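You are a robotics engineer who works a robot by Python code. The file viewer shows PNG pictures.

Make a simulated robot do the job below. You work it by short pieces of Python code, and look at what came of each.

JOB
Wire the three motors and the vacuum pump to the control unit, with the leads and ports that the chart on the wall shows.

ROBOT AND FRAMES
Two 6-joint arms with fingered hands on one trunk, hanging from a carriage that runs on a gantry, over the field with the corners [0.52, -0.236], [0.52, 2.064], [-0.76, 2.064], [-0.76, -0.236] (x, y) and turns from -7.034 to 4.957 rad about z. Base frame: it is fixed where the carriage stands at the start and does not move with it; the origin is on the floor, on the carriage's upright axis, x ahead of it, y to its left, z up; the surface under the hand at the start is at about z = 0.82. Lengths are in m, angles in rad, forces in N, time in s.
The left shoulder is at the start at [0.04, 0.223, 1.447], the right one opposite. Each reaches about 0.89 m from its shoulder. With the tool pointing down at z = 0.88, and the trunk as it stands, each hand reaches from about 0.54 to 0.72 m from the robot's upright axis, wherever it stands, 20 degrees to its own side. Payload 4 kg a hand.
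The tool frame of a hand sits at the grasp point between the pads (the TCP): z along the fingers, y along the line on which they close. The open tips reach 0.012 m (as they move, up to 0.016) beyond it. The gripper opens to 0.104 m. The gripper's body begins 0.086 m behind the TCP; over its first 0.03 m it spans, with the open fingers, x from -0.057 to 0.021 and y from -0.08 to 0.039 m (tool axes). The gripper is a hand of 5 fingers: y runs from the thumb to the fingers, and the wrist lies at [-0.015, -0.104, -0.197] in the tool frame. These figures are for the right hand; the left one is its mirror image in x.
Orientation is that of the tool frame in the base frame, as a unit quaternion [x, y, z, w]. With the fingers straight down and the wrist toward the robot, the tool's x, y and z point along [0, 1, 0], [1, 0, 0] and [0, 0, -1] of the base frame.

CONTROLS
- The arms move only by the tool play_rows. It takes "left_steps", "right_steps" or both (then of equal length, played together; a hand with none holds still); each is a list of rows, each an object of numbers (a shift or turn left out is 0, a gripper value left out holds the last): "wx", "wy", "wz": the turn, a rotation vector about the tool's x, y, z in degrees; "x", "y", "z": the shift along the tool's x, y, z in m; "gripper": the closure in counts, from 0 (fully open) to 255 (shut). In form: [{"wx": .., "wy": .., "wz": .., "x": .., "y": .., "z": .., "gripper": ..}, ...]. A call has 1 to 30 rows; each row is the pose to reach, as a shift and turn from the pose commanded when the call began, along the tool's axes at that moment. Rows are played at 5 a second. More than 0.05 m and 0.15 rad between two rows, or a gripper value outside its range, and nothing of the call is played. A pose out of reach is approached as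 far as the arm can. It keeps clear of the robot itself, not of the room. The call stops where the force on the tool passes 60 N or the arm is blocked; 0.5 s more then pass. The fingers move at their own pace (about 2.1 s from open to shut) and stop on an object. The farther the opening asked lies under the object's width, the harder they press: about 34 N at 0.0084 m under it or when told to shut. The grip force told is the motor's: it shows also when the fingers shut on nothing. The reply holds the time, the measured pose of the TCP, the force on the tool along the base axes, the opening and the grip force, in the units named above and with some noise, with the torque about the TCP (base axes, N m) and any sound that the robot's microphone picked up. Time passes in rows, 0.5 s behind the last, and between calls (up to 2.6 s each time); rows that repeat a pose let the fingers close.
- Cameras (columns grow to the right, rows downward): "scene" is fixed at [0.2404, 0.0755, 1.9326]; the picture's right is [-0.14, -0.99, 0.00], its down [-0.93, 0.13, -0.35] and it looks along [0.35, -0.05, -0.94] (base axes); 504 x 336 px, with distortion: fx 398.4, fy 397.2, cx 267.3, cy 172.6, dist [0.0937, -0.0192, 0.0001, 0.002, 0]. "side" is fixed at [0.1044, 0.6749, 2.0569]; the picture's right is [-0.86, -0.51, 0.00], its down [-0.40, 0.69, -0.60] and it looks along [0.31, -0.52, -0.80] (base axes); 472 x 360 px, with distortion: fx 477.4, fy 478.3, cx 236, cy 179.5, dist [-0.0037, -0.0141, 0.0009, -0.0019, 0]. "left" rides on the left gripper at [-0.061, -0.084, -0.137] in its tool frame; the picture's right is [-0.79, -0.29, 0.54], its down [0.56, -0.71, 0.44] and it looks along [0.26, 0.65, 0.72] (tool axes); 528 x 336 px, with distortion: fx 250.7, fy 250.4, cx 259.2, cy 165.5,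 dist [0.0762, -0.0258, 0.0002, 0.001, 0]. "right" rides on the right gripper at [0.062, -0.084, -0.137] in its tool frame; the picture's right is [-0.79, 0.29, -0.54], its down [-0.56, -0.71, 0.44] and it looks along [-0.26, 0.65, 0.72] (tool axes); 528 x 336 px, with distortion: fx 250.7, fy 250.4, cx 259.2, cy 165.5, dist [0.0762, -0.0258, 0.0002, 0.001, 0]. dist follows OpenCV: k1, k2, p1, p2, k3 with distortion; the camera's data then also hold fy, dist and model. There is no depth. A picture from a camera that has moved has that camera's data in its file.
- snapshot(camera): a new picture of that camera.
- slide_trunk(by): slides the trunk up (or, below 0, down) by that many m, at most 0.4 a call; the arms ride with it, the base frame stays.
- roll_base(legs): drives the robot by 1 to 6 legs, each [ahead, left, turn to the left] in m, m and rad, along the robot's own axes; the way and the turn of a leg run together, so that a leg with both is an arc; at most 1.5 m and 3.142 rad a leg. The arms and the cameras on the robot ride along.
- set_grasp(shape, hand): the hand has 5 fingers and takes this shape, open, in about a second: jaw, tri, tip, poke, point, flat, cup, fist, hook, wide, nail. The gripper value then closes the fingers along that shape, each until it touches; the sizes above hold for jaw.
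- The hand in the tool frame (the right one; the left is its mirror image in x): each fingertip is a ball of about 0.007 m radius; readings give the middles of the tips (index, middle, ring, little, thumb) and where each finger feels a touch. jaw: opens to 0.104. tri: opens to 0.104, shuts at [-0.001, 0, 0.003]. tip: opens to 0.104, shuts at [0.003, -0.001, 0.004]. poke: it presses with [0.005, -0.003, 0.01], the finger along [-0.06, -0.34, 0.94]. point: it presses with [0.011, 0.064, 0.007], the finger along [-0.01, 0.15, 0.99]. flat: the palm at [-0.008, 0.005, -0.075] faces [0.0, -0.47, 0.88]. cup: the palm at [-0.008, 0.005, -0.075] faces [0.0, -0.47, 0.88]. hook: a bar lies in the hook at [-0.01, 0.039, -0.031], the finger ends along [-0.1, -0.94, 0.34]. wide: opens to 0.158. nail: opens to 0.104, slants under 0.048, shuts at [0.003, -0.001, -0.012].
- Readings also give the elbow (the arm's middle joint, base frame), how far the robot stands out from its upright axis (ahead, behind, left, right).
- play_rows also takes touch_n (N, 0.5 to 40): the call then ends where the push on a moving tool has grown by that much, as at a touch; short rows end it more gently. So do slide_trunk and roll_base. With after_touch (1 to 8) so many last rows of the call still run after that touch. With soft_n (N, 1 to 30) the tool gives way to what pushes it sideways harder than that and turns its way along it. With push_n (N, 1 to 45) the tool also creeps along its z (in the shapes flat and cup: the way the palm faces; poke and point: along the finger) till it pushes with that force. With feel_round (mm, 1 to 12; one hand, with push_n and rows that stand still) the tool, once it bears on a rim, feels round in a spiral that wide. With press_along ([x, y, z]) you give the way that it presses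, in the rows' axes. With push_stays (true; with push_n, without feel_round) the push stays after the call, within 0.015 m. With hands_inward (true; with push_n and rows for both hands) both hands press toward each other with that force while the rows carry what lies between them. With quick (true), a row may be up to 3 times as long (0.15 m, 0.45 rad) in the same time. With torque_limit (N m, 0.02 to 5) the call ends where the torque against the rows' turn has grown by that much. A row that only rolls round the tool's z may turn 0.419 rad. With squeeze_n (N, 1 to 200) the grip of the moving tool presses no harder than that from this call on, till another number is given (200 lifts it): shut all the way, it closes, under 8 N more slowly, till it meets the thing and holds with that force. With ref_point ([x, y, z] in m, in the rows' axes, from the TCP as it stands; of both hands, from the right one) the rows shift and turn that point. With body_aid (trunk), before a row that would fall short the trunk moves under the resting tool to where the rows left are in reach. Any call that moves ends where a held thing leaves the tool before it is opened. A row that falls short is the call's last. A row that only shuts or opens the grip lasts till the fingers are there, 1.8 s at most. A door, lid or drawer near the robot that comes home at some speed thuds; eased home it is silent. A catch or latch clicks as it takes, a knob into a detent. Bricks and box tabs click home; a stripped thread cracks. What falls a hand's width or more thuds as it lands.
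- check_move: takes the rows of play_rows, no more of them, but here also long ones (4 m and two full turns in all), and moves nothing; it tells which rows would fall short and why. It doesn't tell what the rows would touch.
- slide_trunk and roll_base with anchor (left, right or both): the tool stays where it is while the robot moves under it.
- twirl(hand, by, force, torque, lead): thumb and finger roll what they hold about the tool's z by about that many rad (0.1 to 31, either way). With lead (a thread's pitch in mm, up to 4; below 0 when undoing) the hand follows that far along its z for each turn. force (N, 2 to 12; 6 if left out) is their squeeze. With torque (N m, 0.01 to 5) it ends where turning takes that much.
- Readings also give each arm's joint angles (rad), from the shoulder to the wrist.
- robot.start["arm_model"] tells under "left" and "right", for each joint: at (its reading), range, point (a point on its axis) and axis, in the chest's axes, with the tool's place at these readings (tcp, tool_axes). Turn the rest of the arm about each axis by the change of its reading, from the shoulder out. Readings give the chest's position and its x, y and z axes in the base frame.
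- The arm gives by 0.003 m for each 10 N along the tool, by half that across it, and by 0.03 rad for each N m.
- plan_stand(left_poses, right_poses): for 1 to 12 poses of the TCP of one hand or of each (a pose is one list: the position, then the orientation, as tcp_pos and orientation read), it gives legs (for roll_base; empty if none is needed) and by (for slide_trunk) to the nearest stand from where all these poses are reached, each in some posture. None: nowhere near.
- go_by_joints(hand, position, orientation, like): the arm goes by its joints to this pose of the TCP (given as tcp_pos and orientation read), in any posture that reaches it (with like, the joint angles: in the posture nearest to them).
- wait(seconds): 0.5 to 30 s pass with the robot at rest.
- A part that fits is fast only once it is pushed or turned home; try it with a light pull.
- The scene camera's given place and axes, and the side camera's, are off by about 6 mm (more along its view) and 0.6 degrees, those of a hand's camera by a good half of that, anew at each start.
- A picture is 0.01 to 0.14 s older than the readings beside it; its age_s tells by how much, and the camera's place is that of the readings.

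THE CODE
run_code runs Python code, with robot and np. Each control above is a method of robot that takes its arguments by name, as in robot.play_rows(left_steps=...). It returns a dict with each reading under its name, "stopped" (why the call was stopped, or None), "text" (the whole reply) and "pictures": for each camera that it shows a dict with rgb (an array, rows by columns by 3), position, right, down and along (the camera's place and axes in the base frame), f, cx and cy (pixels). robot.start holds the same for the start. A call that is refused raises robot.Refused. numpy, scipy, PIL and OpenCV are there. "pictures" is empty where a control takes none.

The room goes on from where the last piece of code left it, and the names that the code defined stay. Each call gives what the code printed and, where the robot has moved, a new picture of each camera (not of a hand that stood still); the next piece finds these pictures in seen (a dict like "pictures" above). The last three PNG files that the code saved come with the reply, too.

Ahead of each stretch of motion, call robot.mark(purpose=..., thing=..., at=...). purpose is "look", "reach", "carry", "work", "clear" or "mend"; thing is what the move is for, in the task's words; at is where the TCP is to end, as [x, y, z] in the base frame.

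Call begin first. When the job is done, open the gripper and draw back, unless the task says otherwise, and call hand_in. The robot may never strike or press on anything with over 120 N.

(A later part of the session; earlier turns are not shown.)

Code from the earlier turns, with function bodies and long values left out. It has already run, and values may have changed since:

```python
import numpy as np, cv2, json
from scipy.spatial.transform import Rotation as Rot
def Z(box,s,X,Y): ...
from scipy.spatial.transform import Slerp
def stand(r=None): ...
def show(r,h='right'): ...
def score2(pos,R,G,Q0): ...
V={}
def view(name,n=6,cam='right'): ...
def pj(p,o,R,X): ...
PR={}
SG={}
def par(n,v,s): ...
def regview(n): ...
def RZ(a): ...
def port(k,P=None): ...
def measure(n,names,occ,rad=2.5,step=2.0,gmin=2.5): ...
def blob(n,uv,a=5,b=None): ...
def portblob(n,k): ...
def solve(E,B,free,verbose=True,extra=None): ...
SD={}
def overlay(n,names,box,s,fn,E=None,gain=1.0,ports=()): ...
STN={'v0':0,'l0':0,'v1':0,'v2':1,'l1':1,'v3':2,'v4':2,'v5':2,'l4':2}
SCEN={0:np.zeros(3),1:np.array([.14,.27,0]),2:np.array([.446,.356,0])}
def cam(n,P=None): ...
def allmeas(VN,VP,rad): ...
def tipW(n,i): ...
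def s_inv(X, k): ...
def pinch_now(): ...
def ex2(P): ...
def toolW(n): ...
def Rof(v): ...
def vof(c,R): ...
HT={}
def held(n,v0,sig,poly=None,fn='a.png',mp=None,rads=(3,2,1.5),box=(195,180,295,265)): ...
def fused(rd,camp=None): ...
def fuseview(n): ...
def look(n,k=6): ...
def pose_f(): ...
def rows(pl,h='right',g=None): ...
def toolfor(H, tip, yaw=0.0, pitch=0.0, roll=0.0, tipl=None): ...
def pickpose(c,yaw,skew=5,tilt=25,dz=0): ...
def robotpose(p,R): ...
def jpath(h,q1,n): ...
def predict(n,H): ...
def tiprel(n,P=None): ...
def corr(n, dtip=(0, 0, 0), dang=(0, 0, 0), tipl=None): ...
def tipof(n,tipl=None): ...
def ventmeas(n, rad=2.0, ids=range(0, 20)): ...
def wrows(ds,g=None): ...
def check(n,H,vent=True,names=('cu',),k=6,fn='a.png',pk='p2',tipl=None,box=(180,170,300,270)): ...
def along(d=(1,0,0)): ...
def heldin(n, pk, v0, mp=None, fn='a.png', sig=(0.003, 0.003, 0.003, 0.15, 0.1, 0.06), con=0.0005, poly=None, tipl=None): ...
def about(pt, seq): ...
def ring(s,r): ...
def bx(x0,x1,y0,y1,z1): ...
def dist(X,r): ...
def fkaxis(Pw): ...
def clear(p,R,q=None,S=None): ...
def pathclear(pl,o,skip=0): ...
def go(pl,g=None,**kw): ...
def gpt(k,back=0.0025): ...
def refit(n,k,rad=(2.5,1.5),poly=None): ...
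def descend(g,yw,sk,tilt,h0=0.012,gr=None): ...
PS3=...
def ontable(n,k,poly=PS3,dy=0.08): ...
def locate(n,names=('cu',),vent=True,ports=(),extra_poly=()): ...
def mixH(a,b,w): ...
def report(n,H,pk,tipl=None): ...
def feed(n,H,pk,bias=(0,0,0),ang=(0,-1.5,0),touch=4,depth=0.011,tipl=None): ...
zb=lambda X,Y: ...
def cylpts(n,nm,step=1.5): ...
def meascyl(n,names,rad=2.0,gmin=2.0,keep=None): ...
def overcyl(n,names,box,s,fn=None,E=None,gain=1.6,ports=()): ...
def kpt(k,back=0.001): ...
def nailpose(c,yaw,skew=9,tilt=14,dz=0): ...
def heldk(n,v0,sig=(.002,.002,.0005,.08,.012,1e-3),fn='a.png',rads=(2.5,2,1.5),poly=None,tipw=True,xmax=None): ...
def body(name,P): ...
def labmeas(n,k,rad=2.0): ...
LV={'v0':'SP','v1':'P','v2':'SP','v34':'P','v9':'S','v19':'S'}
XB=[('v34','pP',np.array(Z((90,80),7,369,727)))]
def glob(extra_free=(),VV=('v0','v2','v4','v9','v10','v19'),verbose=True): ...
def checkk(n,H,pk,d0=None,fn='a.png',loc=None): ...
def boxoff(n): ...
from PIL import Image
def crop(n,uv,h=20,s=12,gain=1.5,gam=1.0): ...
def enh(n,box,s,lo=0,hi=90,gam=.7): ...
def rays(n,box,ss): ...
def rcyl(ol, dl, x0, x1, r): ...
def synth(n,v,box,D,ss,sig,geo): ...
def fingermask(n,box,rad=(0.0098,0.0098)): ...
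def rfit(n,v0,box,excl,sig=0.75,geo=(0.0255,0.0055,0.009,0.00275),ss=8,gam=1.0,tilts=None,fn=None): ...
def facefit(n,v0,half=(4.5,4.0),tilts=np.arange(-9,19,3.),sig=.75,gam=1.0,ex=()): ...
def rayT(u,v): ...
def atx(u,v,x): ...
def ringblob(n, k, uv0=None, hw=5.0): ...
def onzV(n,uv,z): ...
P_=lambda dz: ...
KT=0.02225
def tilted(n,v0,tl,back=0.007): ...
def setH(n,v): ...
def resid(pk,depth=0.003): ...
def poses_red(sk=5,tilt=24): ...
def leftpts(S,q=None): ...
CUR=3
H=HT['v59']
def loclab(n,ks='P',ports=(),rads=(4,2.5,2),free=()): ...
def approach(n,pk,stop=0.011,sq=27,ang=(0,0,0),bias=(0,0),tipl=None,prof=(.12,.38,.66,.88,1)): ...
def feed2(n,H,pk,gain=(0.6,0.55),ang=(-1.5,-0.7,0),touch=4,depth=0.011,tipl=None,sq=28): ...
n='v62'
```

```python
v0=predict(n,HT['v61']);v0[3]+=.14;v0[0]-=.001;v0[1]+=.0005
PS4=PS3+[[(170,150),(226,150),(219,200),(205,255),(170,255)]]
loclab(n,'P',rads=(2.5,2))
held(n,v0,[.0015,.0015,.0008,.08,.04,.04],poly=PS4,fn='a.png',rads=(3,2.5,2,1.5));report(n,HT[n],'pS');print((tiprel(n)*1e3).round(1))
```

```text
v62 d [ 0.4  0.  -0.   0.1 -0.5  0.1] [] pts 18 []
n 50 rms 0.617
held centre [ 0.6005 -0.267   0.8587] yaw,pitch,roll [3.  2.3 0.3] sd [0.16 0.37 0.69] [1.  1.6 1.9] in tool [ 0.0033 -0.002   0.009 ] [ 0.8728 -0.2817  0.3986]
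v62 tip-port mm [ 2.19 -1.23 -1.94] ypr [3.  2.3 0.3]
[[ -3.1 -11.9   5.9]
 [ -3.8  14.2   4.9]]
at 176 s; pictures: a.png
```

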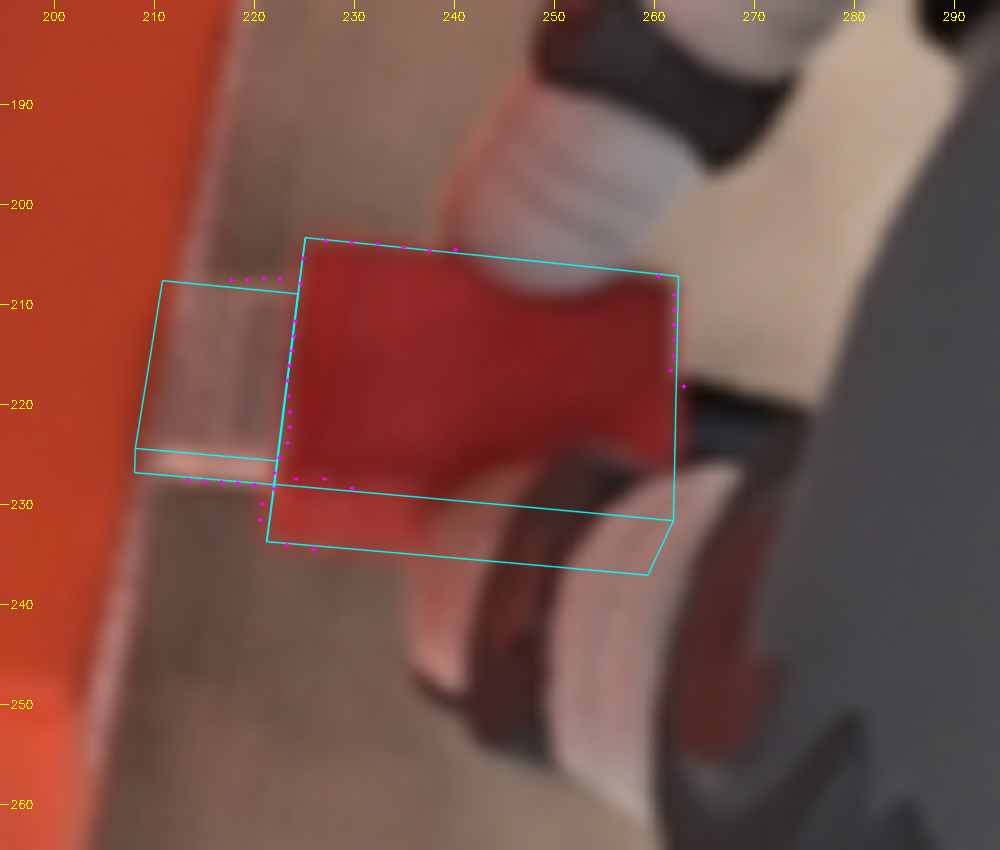

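```python
M=port('pS')+[0.002,0,0]
seq=[(0,0,0,y,p,0) for y,p in ((-1.5,0),(-3,0),(-4,0),(-4.5,0),(-5,0),(-5.5,0),(-5.5,0))]
r=show(robot.play_rows(right_steps=about(M,seq),push_n=13,press_along=along()));resid('pS')
n='v63';look(n,8);report(n,HT['v62'],'pS');overlay(n,['h'+n,'H'+n,'bS'],(180,170,290,260),10,'a.png',None,1.5,['pS'])
```

```text
t 177.9 stopped: None | pos [0.5975, -0.2674, 0.8664] q [0.968, -0.169, 0.183, 0.004] F [-11.0, 0.2, 1.5] M [0.0, 0.05, -0.04] w 0.0103 grip 27.1
    right_fingertips: [[0.0063, 0.0099, 0.0031], [-0.0103, -0.002, -0.0588], [-0.0276, -0.0033, -0.0658], [-0.0431, -0.0065, -0.0709], [-0.0029, -0.0136, 0.0019]]
    right_touch: [[0.0047, 0.0065, 0.0043], -, -, -, [-0.0021, -0.0088, 0.0025]]
    right_joint angles: [-0.031, 0.288, 0.0, 1.587, -0.283, -1.159, 1.641]
    right joints allow a turn about the tool's z of: [1.745, -4.014]
socket moment [-0.004  0.009 -0.064]
v63 tip-port mm [ 7.08 -2.66 -1.06] ypr [-2.7  2.5  0.5]
at 178 s; pictures: scene, right, side, a.png
```

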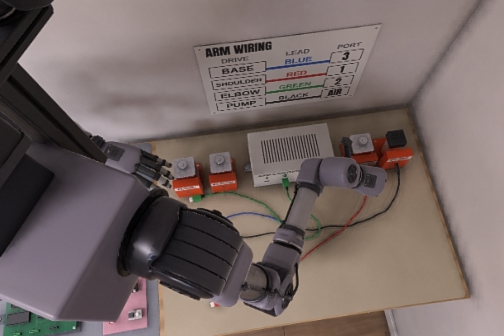

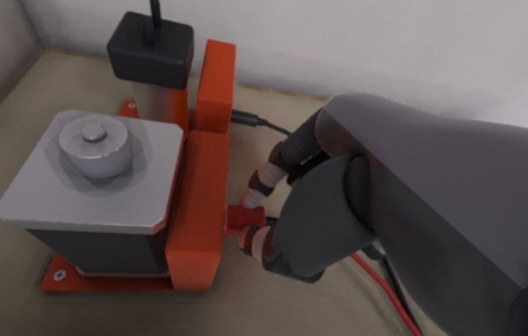

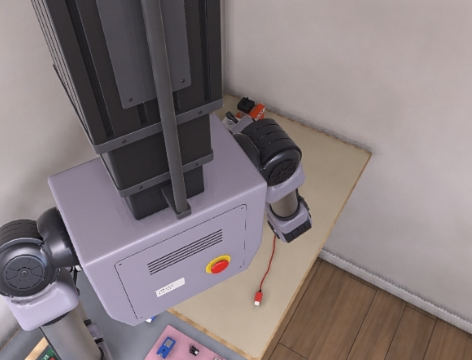

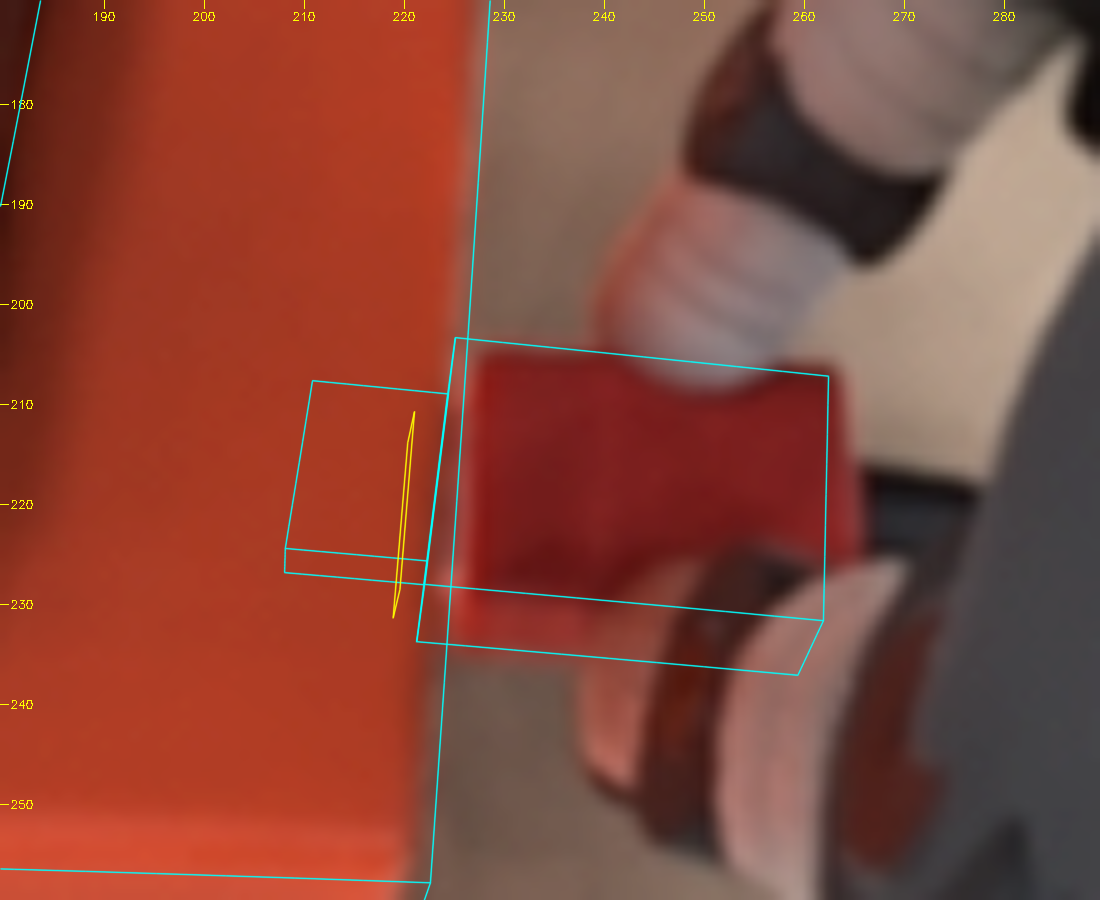

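```python
seq=[(0,dy*1e-3,0,0,0,0) for dy in (.5,1,1.5,2,2.2,2.2)]
r=show(robot.play_rows(right_steps=about(M,seq),push_n=15,press_along=along()));resid('pS')
n='v64';look(n,8);report(n,HT['v62'],'pS');overlay(n,['h'+n,'H'+n,'bS'],(180,170,290,260),10,'a.png',None,1.5,['pS'])
```

```text
t 179.2 stopped: None | pos [0.6006, -0.2636, 0.8655] q [0.969, -0.169, 0.182, 0.004] F [-12.8, -1.1, 1.3] M [0.02, -0.01, 0.01] w 0.0101 grip 27.9
    right_fingertips: [[0.0065, 0.011, 0.0047], [-0.0103, -0.002, -0.0588], [-0.0276, -0.0033, -0.0658], [-0.0431, -0.0065, -0.0709], [-0.0012, -0.0137, 0.002]]
    right_touch: [[0.0056, 0.007, 0.0036], -, -, -, [0.0005, -0.0103, 0.0018]]
    right_joint angles: [-0.024, 0.276, 0.0, 1.581, -0.293, -1.162, 1.635]
    right joints allow a turn about the tool's z of: [1.745, -4.014]
    heard: snap
socket moment [ 0.028 -0.058  0.048]
v64 tip-port mm [ 9.97 -0.53 -1.96] ypr [-2.6  2.7  0.5]
at 179 s; pictures: scene, right, side, a.png
```

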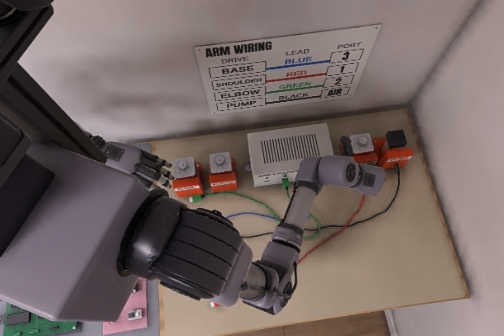

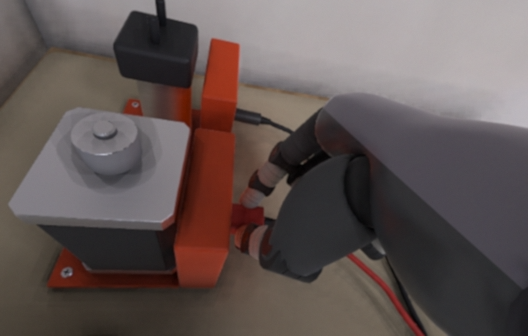

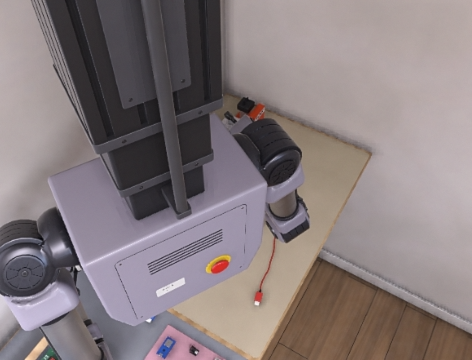

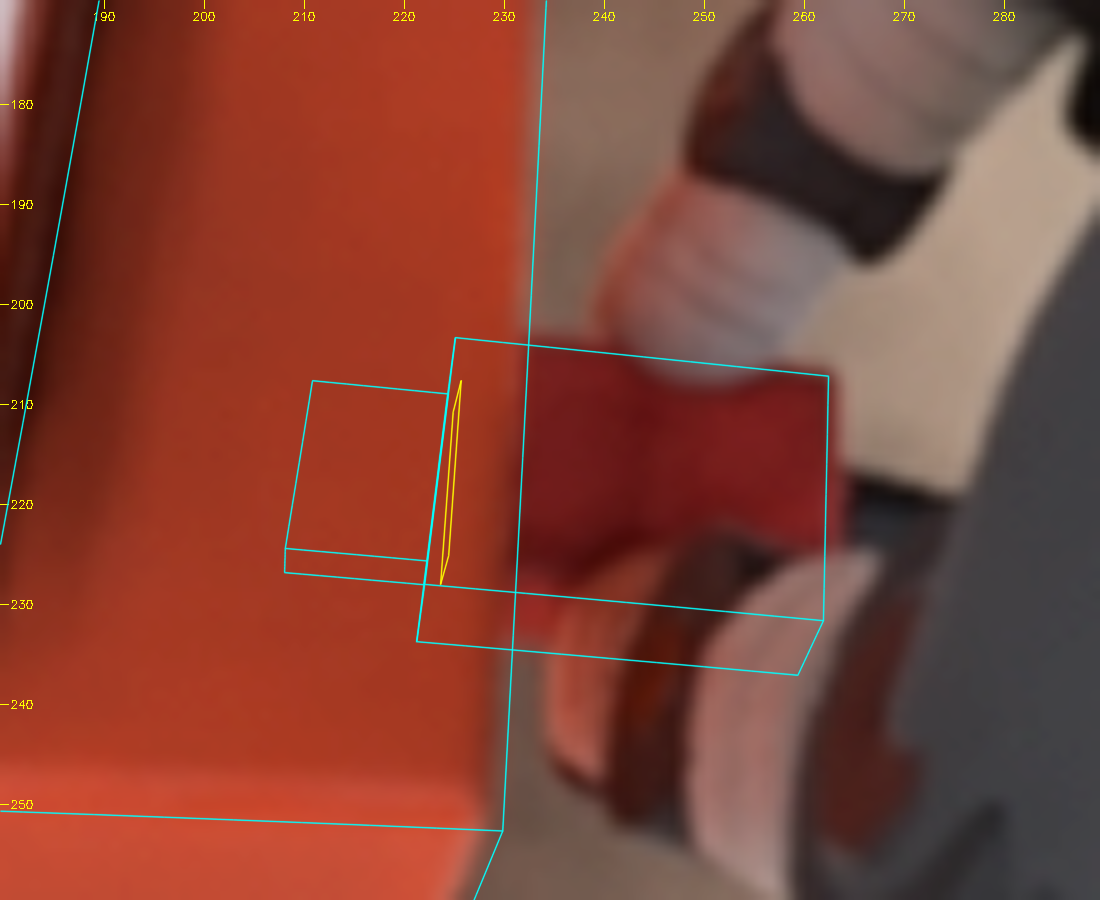

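```python
robot.mark(purpose='work',thing='light pull on the red plug in the SHOULDER port',at=[0.598,-0.264,0.866])
r=show(robot.play_rows(right_steps=[dict()]*5,push_n=2.5,press_along=along((-1,0,0))))
def fixview(n,c,k=10):
    view(n,k,c);STN[n]=CUR if c=='left' else 0;regview(n);return V[n]
fixview('sc2','scene');fixview('sd2','side');fixview('l5','left')
Image.fromarray(V['l5']['rgb']).resize((1584,1008),Image.LANCZOS).save('a.png')
Image.fromarray(V['sc2']['rgb'][140:336,130:430]).resize((1500,980),Image.LANCZOS).save('b.png')
Image.fromarray(V['sd2']['rgb'][220:360,100:330]).resize((1380,840),Image.LANCZOS).save('c.png')
```

```text
t 180.4 stopped: None | pos [0.5974, -0.2636, 0.8652] q [0.968, -0.165, 0.188, 0.003] F [3.9, -0.6, -3.6] M [-0.01, 0.06, 0.07] w 0.0101 grip 28.5
    right_mean force: [-1.93, -1.45, -1.34]
    right_fingertips: [[0.006, 0.0096, 0.0035], [-0.0103, -0.002, -0.0588], [-0.0276, -0.0033, -0.0658], [-0.0431, -0.0065, -0.0709], [0.0025, -0.0148, 0.0031]]
    right_touch: [[0.0063, 0.0072, 0.0049], -, -, -, [0.0031, -0.0106, 0.0026]]
    right_joint angles: [-0.052, 0.293, 0.0, 1.604, -0.278, -1.15, 1.646]
    right joints allow a turn about the tool's z of: [1.745, -1.396]
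at 180 s; pictures: scene, right, side, a.png, b.png, c.png
```

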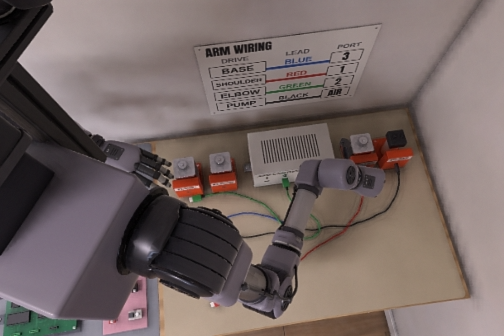

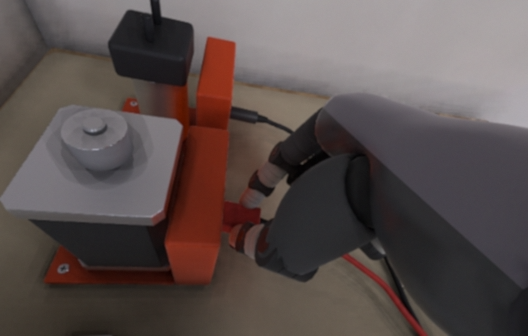

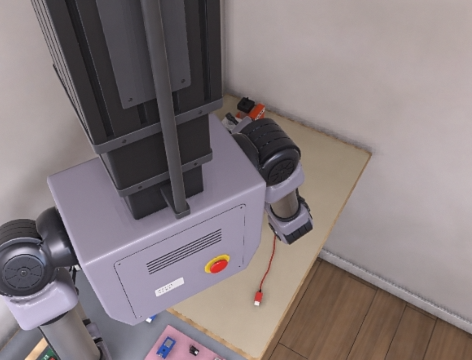

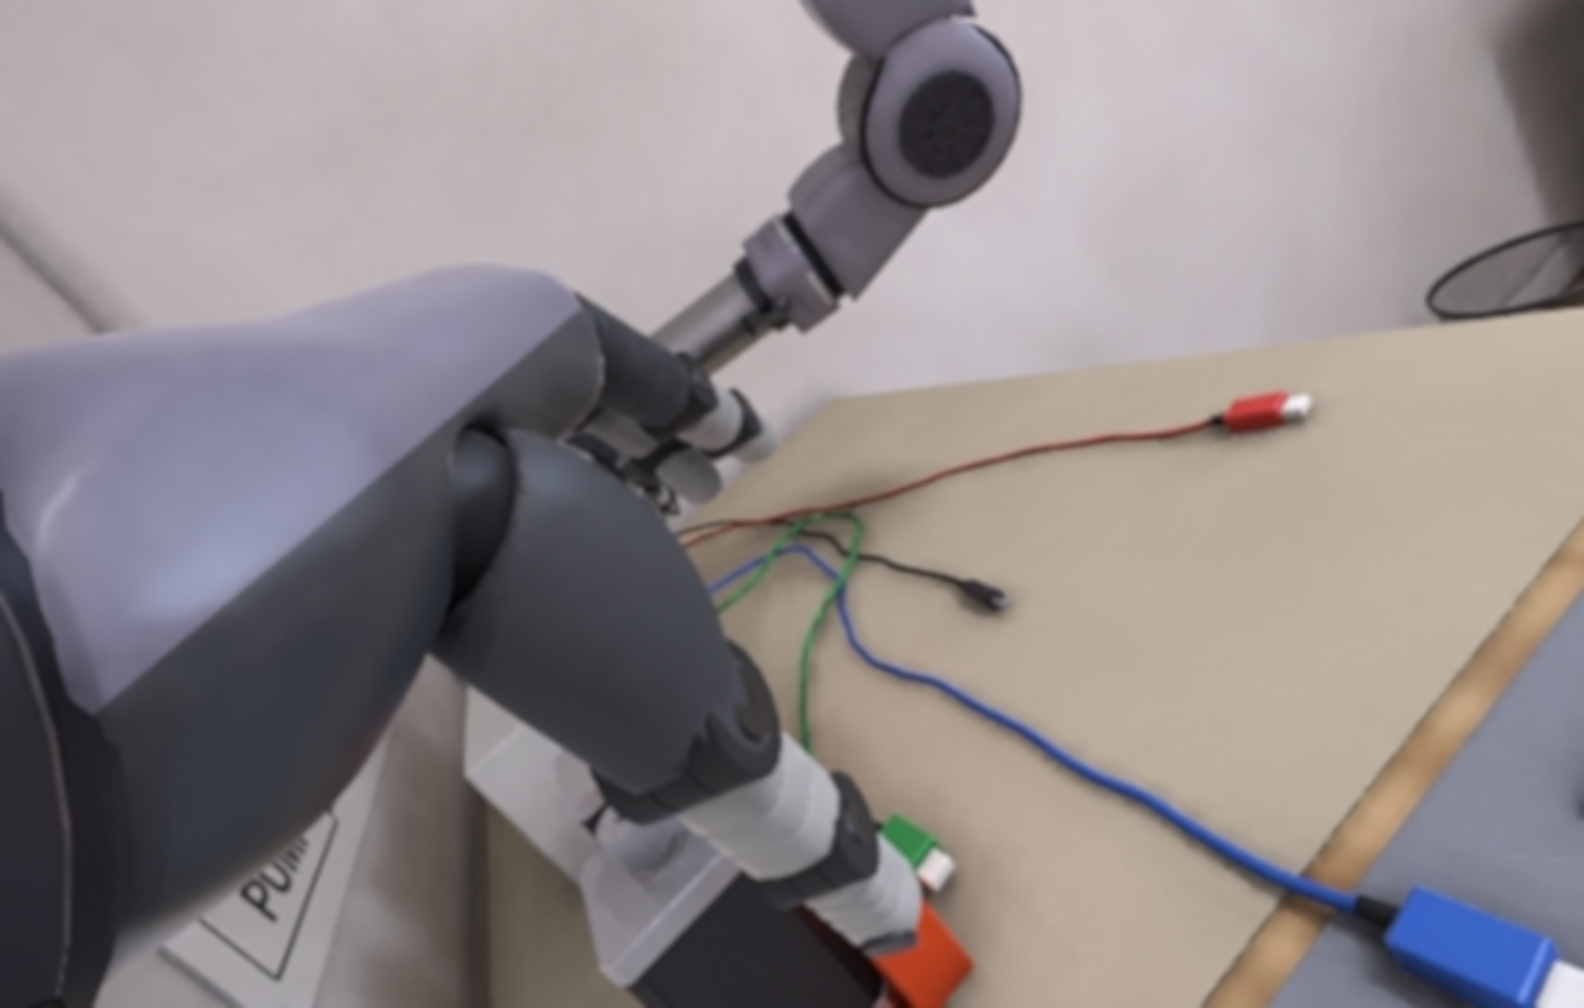

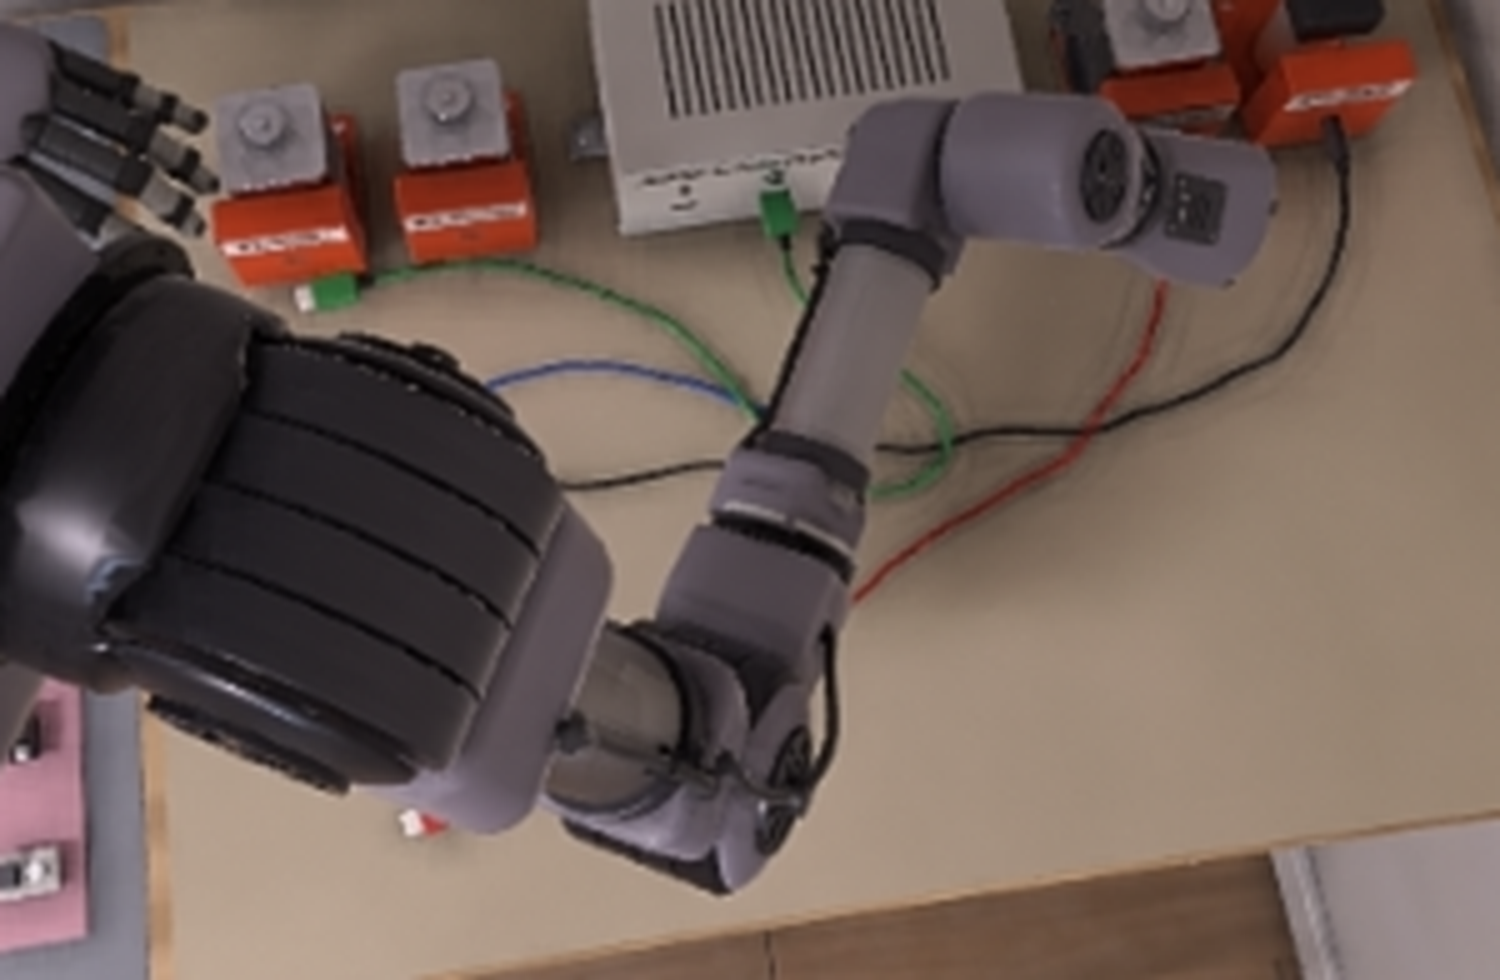

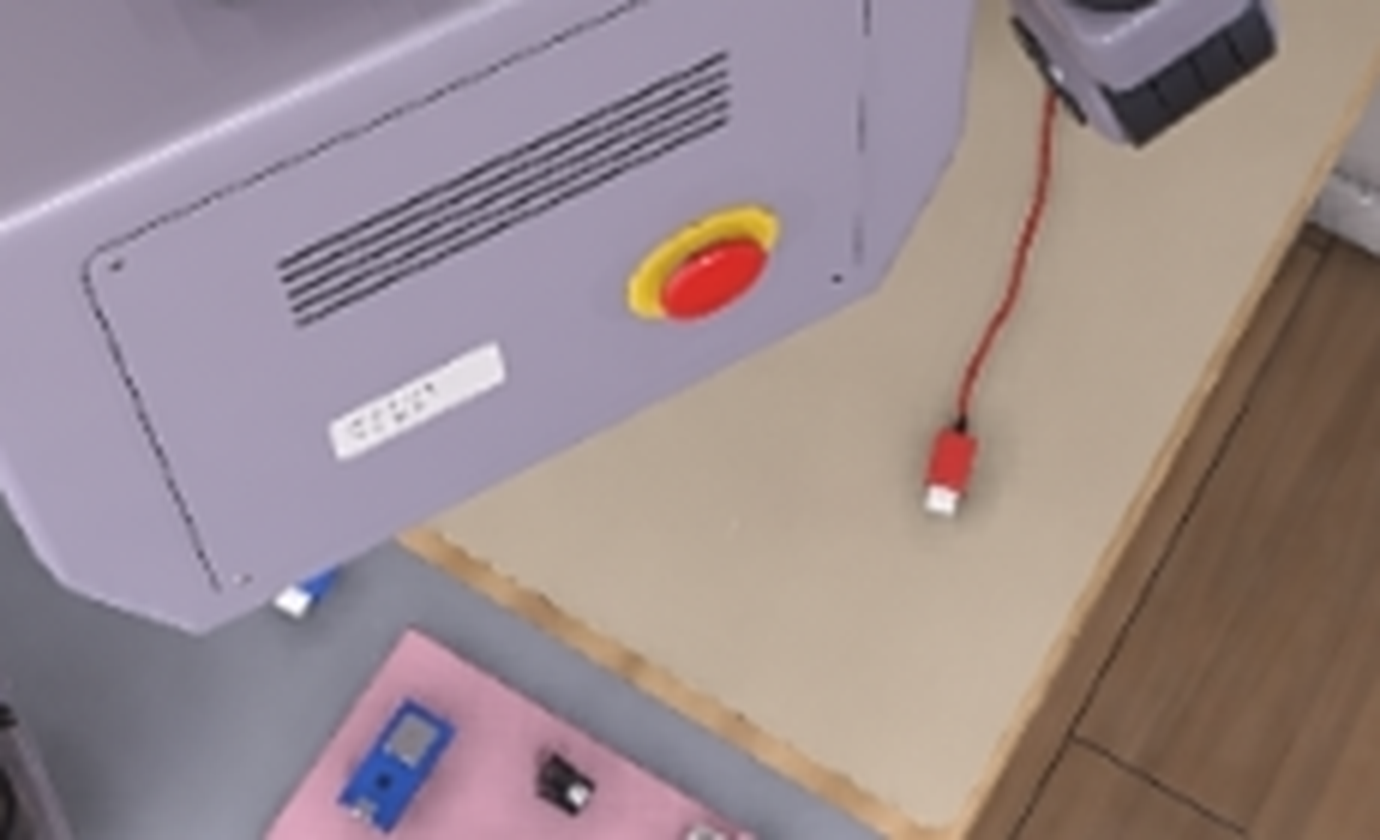

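```python
zt=PR['tab'][0]
def pt(n,box,s,X,Y,z): return onzV(n,Z(box,s,X,Y),z)
L=lambda X,Y,z:pt('l5',(0,0),3,X,Y,z)
def rep(nm,a,b): print(nm,'front',a[:2].round(3),'rear',b[:2].round(3),'yaw',np.degrees(np.arctan2(*(a-b)[[1,0]])).round(0),'len',np.linalg.norm(a-b).round(3))
rep('red l5',L(1305,402,zt+.007),L(1228,412,zt+.008))
rep('red sd',pt('sd2',(100,220),6,938,512,zt+.007),pt('sd2',(100,220),6,958,432,zt+.009))
rep('blk l5',L(1005,603,zt+.0055),L(968,588,zt+.0055))
rep('grn l5',L(943,878,zt+.007),L(890,820,zt+.01))
rep('grn sc',pt('sc2',(130,140),5,295,298,zt+.007),pt('sc2',(130,140),5,358,288,zt+.009))
rep('blu l5',L(1540,965,zt+.01),L(1403,912,zt+.01))
print('blu sd tip',pt('sd2',(100,220),6,286,610,zt+.007))
print('pink corner',pt('sd2',(100,220),6,412,628,zt+.002),pt('sd2',(100,220),6,268,838,zt+.002),'pcb',pt('sd2',(100,220),6,408,700,zt+.005),pt('sd2',(100,220),6,452,725,zt+.005),pt('sd2',(100,220),6,342,800,zt+.005))
# top views on the table plane
def topview(n,x0=0.26,x1=0.70,y0=-0.42,y1=0.46,s=1500,z=None):
    z=zt+.003 if z is None else z
    xs=np.arange(x1,x0,-1/s);ys=np.arange(y1,y0,-1/s);Y,X=np.meshgrid(ys,xs);P3=np.stack([X,Y,np.full_like(X,z)],-1).reshape(-1,3);o,R=cam(n)
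    zc_=(P3-o)@R[:,2];uv=pj(V[n],o,R,P3);rr=np.linalg.norm(((P3-o)@R)[:,:2],axis=1)/np.maximum(zc_,1e-6);uv[(zc_<0.01)|(rr>1.45)]=-10;uv=uv.reshape(X.shape+(2,)).astype(np.float32)
    im=cv2.remap(V[n]['rgb'],uv[...,0],uv[...,1],cv2.INTER_CUBIC).copy()
    for x in np.arange(np.ceil(x0*20)/20,x1,.05):
        j=int((x1-x)*s);cv2.line(im,(0,j),(im.shape[1],j),(255,255,0) if abs(x*10-round(x*10))<.01 else (160,160,90),1);cv2.putText(im,'%.2f'%x,(2,j-2),0,.45,(255,255,0),1)
    for y in np.arange(np.ceil(y0*20)/20,y1,.05):
        j=int((y1-y)*s);cv2.line(im,(j,0),(j,im.shape[0]),(255,255,0) if abs(y*10-round(y*10))<.01 else (160,160,90),1);cv2.putText(im,'%.2f'%y,(j+2,12),0,.45,(255,255,0),1)
    return im
Image.fromarray(np.vstack([topview('l5'),topview('sc2')])).save('a.png')
```

```text
red l5 front [0.312 0.206] rear [0.319 0.171] yaw 102.0 len 0.036
red sd front [0.31  0.211] rear [0.321 0.174] yaw 106.0 len 0.038
blk l5 front [0.48  0.148] rear [0.478 0.114] yaw 86.0 len 0.034
grn l5 front [0.606 0.239] rear [0.604 0.201] yaw 87.0 len 0.038
grn sc front [0.607 0.241] rear [0.607 0.204] yaw 90.0 len 0.036
blu l5 front [0.531 0.379] rear [0.535 0.354] yaw 98.0 len 0.025
blu sd tip [0.534  0.3946 0.8285]
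pink corner [0.4836 0.372  0.8235] [0.4834 0.4758 0.8235] pcb [0.4658 0.3994 0.8265] [0.4434 0.3986 0.8265] [0.4652 0.448  0.8265]
at 180 s; pictures: a.png
```

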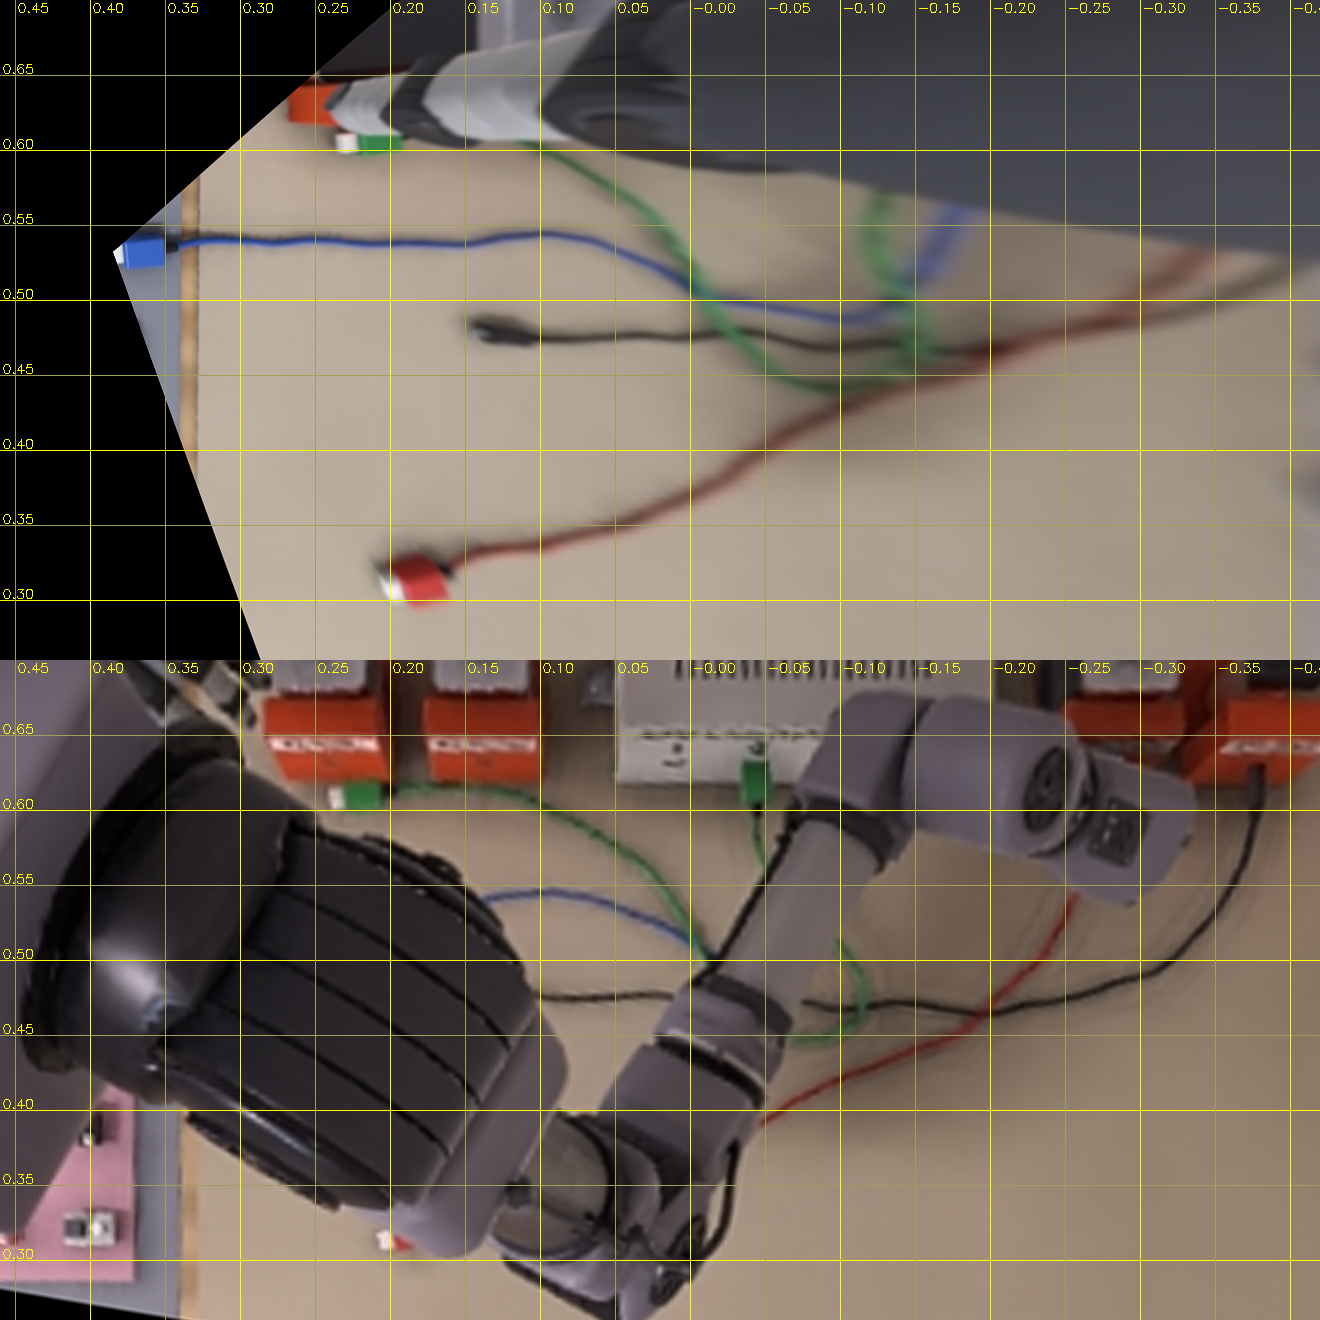

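```python
def setg(k,x,y,a): PR['g'+k]=np.array([x,y,np.radians(a)])
setg('rdL',0.317,0.187,104);setg('grL',0.606,0.216,88);setg('blL',0.533,0.367,98);PR['kL']=np.array([0.479,0.127,np.radians(86)])
HU=HT['v62'];HK=HT['v49']
def seqs():
    S={}
    S['blk']=[nailpose(np.array([0.479,0.121]),86,16,20,0),nailpose(np.array([0.479,0.121]),86,16,20,0.05)]+[toolfor(HK,port('pA')+[d,0,0.0],y,0,14,KT) for d,y in((-0.04,0),(0.018,-3))]
    S['red']=[pickpose(np.array([0.318,0.184]),104,10,24,0),pickpose(np.array([0.318,0.184]),104,10,24,0.045)]+[toolfor(HU,port('p1')+[d,0,0],y) for d,y in((-0.045,0),(0.01,-3))]
    S['grn']=[pickpose(np.array([0.55,0.213]),90,10,24,0),pickpose(np.array([0.55,0.213]),90,10,24,0.045)]+[toolfor(HU,port('pE')+[d,0,0],y) for d,y in((-0.045,0),(0.01,-3))]
    S['blu']=[pickpose(np.array([0.533,0.364]),98,10,24,0),pickpose(np.array([0.533,0.364]),98,10,24,0.045)]+[toolfor(HU,port('pB')+[d,0,0],y) for d,y in((-0.045,0),(0.01,-3))]
    return S
SQ=seqs()
G=np.array([[x,y,h,z] for x in np.arange(-0.15,0.36,0.05) for y in np.arange(0.2,0.76,0.05) for h in np.arange(-0.6,0.71,0.1) for z in (1.3816,1.42)]);print(len(G))
SC={};QQ={}
for k,Ps in SQ.items():
    best=None
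    for q0 in ([0.,0.5,1.6,0.,-1.2,1.5],):
        # start from the port pose and go back along the carry, so that it is one posture
        Q0=np.tile(q0,(len(G),1));sc=np.full(len(G),9.);qs=[]
        mid=[(Ps[2][0]*(1-t)+Ps[1][0]*t,Slerp([0,1],Rot.from_matrix([Ps[2][1],Ps[1][1]]))(t).as_matrix()) for t in (.33,.66)]
        for p,R in [Ps[3],Ps[2]]+mid+[Ps[1],Ps[0]]:
            s,Q0=score2(p,R,G,Q0);sc=np.minimum(sc,s);qs.append(Q0)
        SC[k]=sc;QQ[k]=qs
    j=sc.argmax();print(k,G[j].round(2),sc[j].round(2),(sc>0.2).sum())
tot=np.min(list(SC.values()),0)
for j in np.argsort(-tot)[:12]: print(G[j].round(2),tot[j].round(2),{k:SC[k][j].round(2) for k in SC})
for pair in (('blk','red'),('grn','blu')):
    t=np.minimum(SC[pair[0]],SC[pair[1]]);print(pair)
    for j in np.argsort(-t)[:5]: print('  ',G[j].round(2),t[j].round(2))
```

```text
3696
blk [ 0.2   0.5  -0.3   1.38] 0.47 320
red [ 0.35  0.75 -0.6   1.38] 0.42 218
grn [ 0.15  0.75 -0.2   1.38] 0.46 482
blu [-0.05  0.6   0.3   1.38] 0.46 401
[-0.1   0.25  0.7   1.38] 0.21 {'blk': np.float64(0.36), 'red': np.float64(0.29), 'grn': np.float64(0.23), 'blu': np.float64(0.21)}
[-0.1   0.3   0.7   1.38] 0.21 {'blk': np.float64(0.35), 'red': np.float64(0.21), 'grn': np.float64(0.24), 'blu': np.float64(0.24)}
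[-0.1   0.3   0.6   1.38] 0.2 {'blk': np.float64(0.38), 'red': np.float64(0.29), 'grn': np.float64(0.3), 'blu': np.float64(0.2)}
[-0.1   0.35  0.6   1.38] 0.17 {'blk': np.float64(0.22), 'red': np.float64(0.17), 'grn': np.float64(0.32), 'blu': np.float64(0.3)}
[-0.1   0.3   0.7   1.42] 0.16 {'blk': np.float64(0.28), 'red': np.float64(0.16), 'grn': np.float64(0.31), 'blu': np.float64(0.25)}
[-0.05  0.25  0.7   1.42] 0.14 {'blk': np.float64(0.28), 'red': np.float64(0.22), 'grn': np.float64(0.28), 'blu': np.float64(0.14)}
[-0.05  0.35  0.5   1.42] 0.14 {'blk': np.float64(0.27), 'red': np.float64(0.2), 'grn': np.float64(0.35), 'blu': np.float64(0.14)}
[-0.05  0.4   0.4   1.38] 0.14 {'blk': np.float64(0.22), 'red': np.float64(0.22), 'grn': np.float64(0.38), 'blu': np.float64(0.14)}
[-0.05  0.3   0.6   1.42] 0.14 {'blk': np.float64(0.3), 'red': np.float64(0.21), 'grn': np.float64(0.34), 'blu': np.float64(0.14)}
[-0.1   0.25  0.7   1.42] 0.14 {'blk': np.float64(0.34), 'red': np.float64(0.25), 'grn': np.float64(0.31), 'blu': np.float64(0.14)}
[-0.05  0.35  0.5   1.38] 0.13 {'blk': np.float64(0.34), 'red': np.float64(0.24), 'grn': np.float64(0.31), 'blu': np.float64(0.13)}
[-0.05  0.3   0.7   1.42] 0.13 {'blk': np.float64(0.28), 'red': np.float64(0.13), 'grn': np.float64(0.29), 'blu': np.float64(0.23)}
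('blk', 'red')
   [-0.15  0.2   0.7   1.38] 0.34
   [-0.1   0.25  0.6   1.38] 0.33
   [-0.05  0.3   0.4   1.42] 0.33
   [0.   0.35 0.3  1.42] 0.32
   [-0.05  0.35  0.4   1.38] 0.32
('grn', 'blu')
   [ 0.05  0.75 -0.    1.38] 0.4
   [0.   0.7  0.1  1.38] 0.38
   [0.   0.65 0.2  1.38] 0.38
   [-0.05  0.55  0.3   1.38] 0.38
   [ 0.1   0.7  -0.    1.38] 0.37
at 180 s; pictures: none, as the robot has not moved
```

```python
S0=stand();t=np.minimum(SC['blk'],SC['red']);cost=np.linalg.norm(G[:,:2]-S0[:2],axis=1)+0.3*np.abs(G[:,2]-S0[2])+(G[:,3]>1.39)*1
ok=np.where(t>0.22)[0]
for j in ok[np.argsort(cost[ok])][:14]:
    cl=min([min(v[1] for k,v in clear(*SQ[m][3],QQ[m][0][j],G[j]).items() if k in('fore','wrist','cam')) for m in('blk','red')])
    print(G[j].round(2),t[j].round(2),'clear',cl,'left',leftpts(G[j])[0],QQ['red'][-1][j].round(2),QQ['blk'][0][j].round(2))
for d,y in ((0.009,0),(0.016,-3)):
    for roll in (0,10,14,18):
        p,R=toolfor(HK,port('pA')+[d,0,0],y,0,roll,KT);ip=p+R@np.array([-0.003,-0.034,-0.021]);b=port('p3')
        lo=np.array([b[0]-0.026,b[1]-.0088,b[2]-.005]);hi=np.array([b[0],b[1]+.0088,b[2]+.005])
        print(d,roll,ip.round(3),'IP to blue plug',(np.linalg.norm(np.maximum(0,np.maximum(lo-ip,ip-hi)))-0.0115).round(4),clear(p,R))
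```

```text
[ 0.2   0.55 -0.3   1.38] 0.24 clear 0.055 left {'tips': ('wedge', np.float64(0.129)), 'hand': ('wedge', np.float64(0.118)), 'arm': ('wedge', np.float64(0.102))} [-0.74  0.79  2.03  1.22 -0.65 -0.29] [ 0.69  0.33  0.54 -0.17 -0.98  1.6 ]
[ 0.15  0.5  -0.2   1.38] 0.23 clear 0.055 left {'tips': ('wedge', np.float64(0.175)), 'hand': ('wedge', np.float64(0.167)), 'arm': ('wedge', np.float64(0.148))} [-0.72  0.59  2.09  0.96 -0.73 -0.14] [ 0.59  0.33  0.7  -0.17 -1.09  1.71]
[ 0.1   0.45 -0.    1.38] 0.25 clear 0.055 left {'tips': ('wedge', np.float64(0.217)), 'hand': ('wedge', np.float64(0.217)), 'arm': ('wedge', np.float64(0.219))} [-0.8   0.46  2.13  0.72 -0.65  0.07] [ 0.41  0.44  0.92 -0.06 -1.23  1.86]
[ 0.05  0.45 -0.    1.38] 0.23 clear 0.055 left {'tips': ('wedge', np.float64(0.263)), 'hand': ('wedge', np.float64(0.263)), 'arm': ('wedge', np.float64(0.265))} [-0.64  0.43  2.07  0.73 -0.77  0.08] [ 0.7   0.38  0.48 -0.18 -1.04  1.85]
[0.05 0.4  0.1  1.38] 0.24 clear 0.055 left {'tips': ('wedge', np.float64(0.273)), 'hand': ('wedge', np.float64(0.272)), 'arm': ('wedge', np.float64(0.283))} [-0.71  0.28  2.13  0.56 -0.75  0.14] [ 0.41  0.44  0.92 -0.07 -1.27  1.95]
[0.05 0.45 0.1  1.38] 0.29 clear 0.055 left {'tips': ('wedge', np.float64(0.261)), 'hand': ('wedge', np.float64(0.27)), 'arm': ('wedge', np.float64(0.283))} [-0.77  0.51  2.09  0.68 -0.6   0.23] [ 0.51  0.5   0.71 -0.03 -1.14  1.88]
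[0.05 0.4  0.2  1.38] 0.24 clear 0.055 left {'tips': ('wedge', np.float64(0.27)), 'hand': ('wedge', np.float64(0.279)), 'arm': ('wedge', np.float64(0.303))} [-0.82  0.35  2.13  0.5  -0.6   0.29] [ 0.25  0.57  1.05  0.07 -1.31  2.04]
[0.   0.35 0.2  1.38] 0.26 clear 0.055 left {'tips': ('wedge', np.float64(0.331)), 'hand': ('wedge', np.float64(0.333)), 'arm': ('wedge', np.float64(0.351))} [-0.62  0.15  2.1   0.42 -0.82  0.2 ] [ 0.45  0.44  0.86 -0.08 -1.29  2.04]
[0.   0.4  0.2  1.38] 0.29 clear 0.055 left {'tips': ('wedge', np.float64(0.318)), 'hand': ('wedge', np.float64(0.326)), 'arm': ('wedge', np.float64(0.351))} [-0.68  0.37  2.08  0.53 -0.69  0.31] [ 0.52  0.51  0.68 -0.04 -1.17  1.97]
[0.   0.35 0.3  1.38] 0.25 clear 0.055 left {'tips': ('wedge', np.float64(0.331)), 'hand': ('wedge', np.float64(0.34)), 'arm': ('wedge', np.float64(0.373))} [-0.72  0.22  2.11  0.37 -0.69  0.36] [ 0.28  0.57  1.    0.07 -1.33  2.11]
[0.   0.4  0.3  1.38] 0.27 clear 0.055 left {'tips': ('wedge', np.float64(0.321)), 'hand': ('wedge', np.float64(0.337)), 'arm': ('wedge', np.float64(0.373))} [-0.8   0.44  2.08  0.43 -0.54  0.5 ] [ 0.33  0.63  0.85  0.12 -1.22  2.04]
[0.   0.35 0.4  1.38] 0.26 clear 0.055 left {'tips': ('wedge', np.float64(0.334)), 'hand': ('wedge', np.float64(0.351)), 'arm': ('wedge', np.float64(0.397))} [-0.83  0.27  2.11  0.27 -0.56  0.55] [ 0.09  0.7   1.12  0.23 -1.34  2.23]
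[0.   0.3  0.4  1.38] 0.23 clear 0.055 left {'tips': ('wedge', np.float64(0.348)), 'hand': ('wedge', np.float64(0.358)), 'arm': ('wedge', np.float64(0.397))} [-0.74  0.05  2.13  0.23 -0.69  0.39] [ 0.1   0.62  1.22  0.15 -1.43  2.28]
[-0.05  0.35  0.3   1.38] 0.29 clear 0.055 left {'tips': ('wedge', np.float64(0.378)), 'hand': ('wedge', np.float64(0.388)), 'arm': ('wedge', np.float64(0.421))} [-0.59  0.26  2.05  0.4  -0.75  0.39] [ 0.59  0.51  0.56 -0.06 -1.16  2.04]
0.009 0 [ 0.6   -0.112  0.866] IP to blue plug 0.0008 {'wrist': ('cu', np.float64(0.047)), 'cam': ('cu', np.float64(0.062)), 'thumb': ('cu', np.float64(0.006)), 'fing': ('cu', np.float64(0.016))}
0.009 10 [ 0.6   -0.113  0.872] IP to blue plug 0.0043 {'wrist': ('cu', np.float64(0.057)), 'cam': ('cu', np.float64(0.073)), 'thumb': ('cu', np.float64(0.006)), 'fing': ('cu', np.float64(0.016))}
0.009 14 [ 0.6   -0.114  0.874] IP to blue plug 0.0062 {'wrist': ('cu', np.float64(0.061)), 'cam': ('cu', np.float64(0.076)), 'thumb': ('cu', np.float64(0.006)), 'fing': ('cu', np.float64(0.016))}
0.009 18 [ 0.6   -0.115  0.876] IP to blue plug 0.0082 {'wrist': ('cu', np.float64(0.065)), 'cam': ('cu', np.float64(0.078)), 'thumb': ('cu', np.float64(0.006)), 'fing': ('cu', np.float64(0.016))}
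0.016 0 [ 0.609 -0.11   0.866] IP to blue plug -0.0007 {'wrist': ('cu', np.float64(0.04)), 'cam': ('cu', np.float64(0.062)), 'thumb': ('cu', np.float64(-0.003)), 'fing': ('cu', np.float64(0.011))}
0.016 10 [ 0.609 -0.112  0.872] IP to blue plug 0.003 {'wrist': ('cu', np.float64(0.052)), 'cam': ('cu', np.float64(0.073)), 'thumb': ('cu', np.float64(-0.002)), 'fing': ('cu', np.float64(0.011))}
0.016 14 [ 0.609 -0.113  0.874] IP to blue plug 0.005 {'wrist': ('cu', np.float64(0.056)), 'cam': ('cu', np.float64(0.076)), 'thumb': ('cu', np.float64(-0.002)), 'fing': ('cu', np.float64(0.011))}
0.016 18 [ 0.609 -0.114  0.876] IP to blue plug 0.007 {'wrist': ('cu', np.float64(0.06)), 'cam': ('cu', np.float64(0.078)), 'thumb': ('cu', np.float64(-0.002)), 'fing': ('cu', np.float64(0.011))}
at 180 s; pictures: none, as the robot has not moved
```

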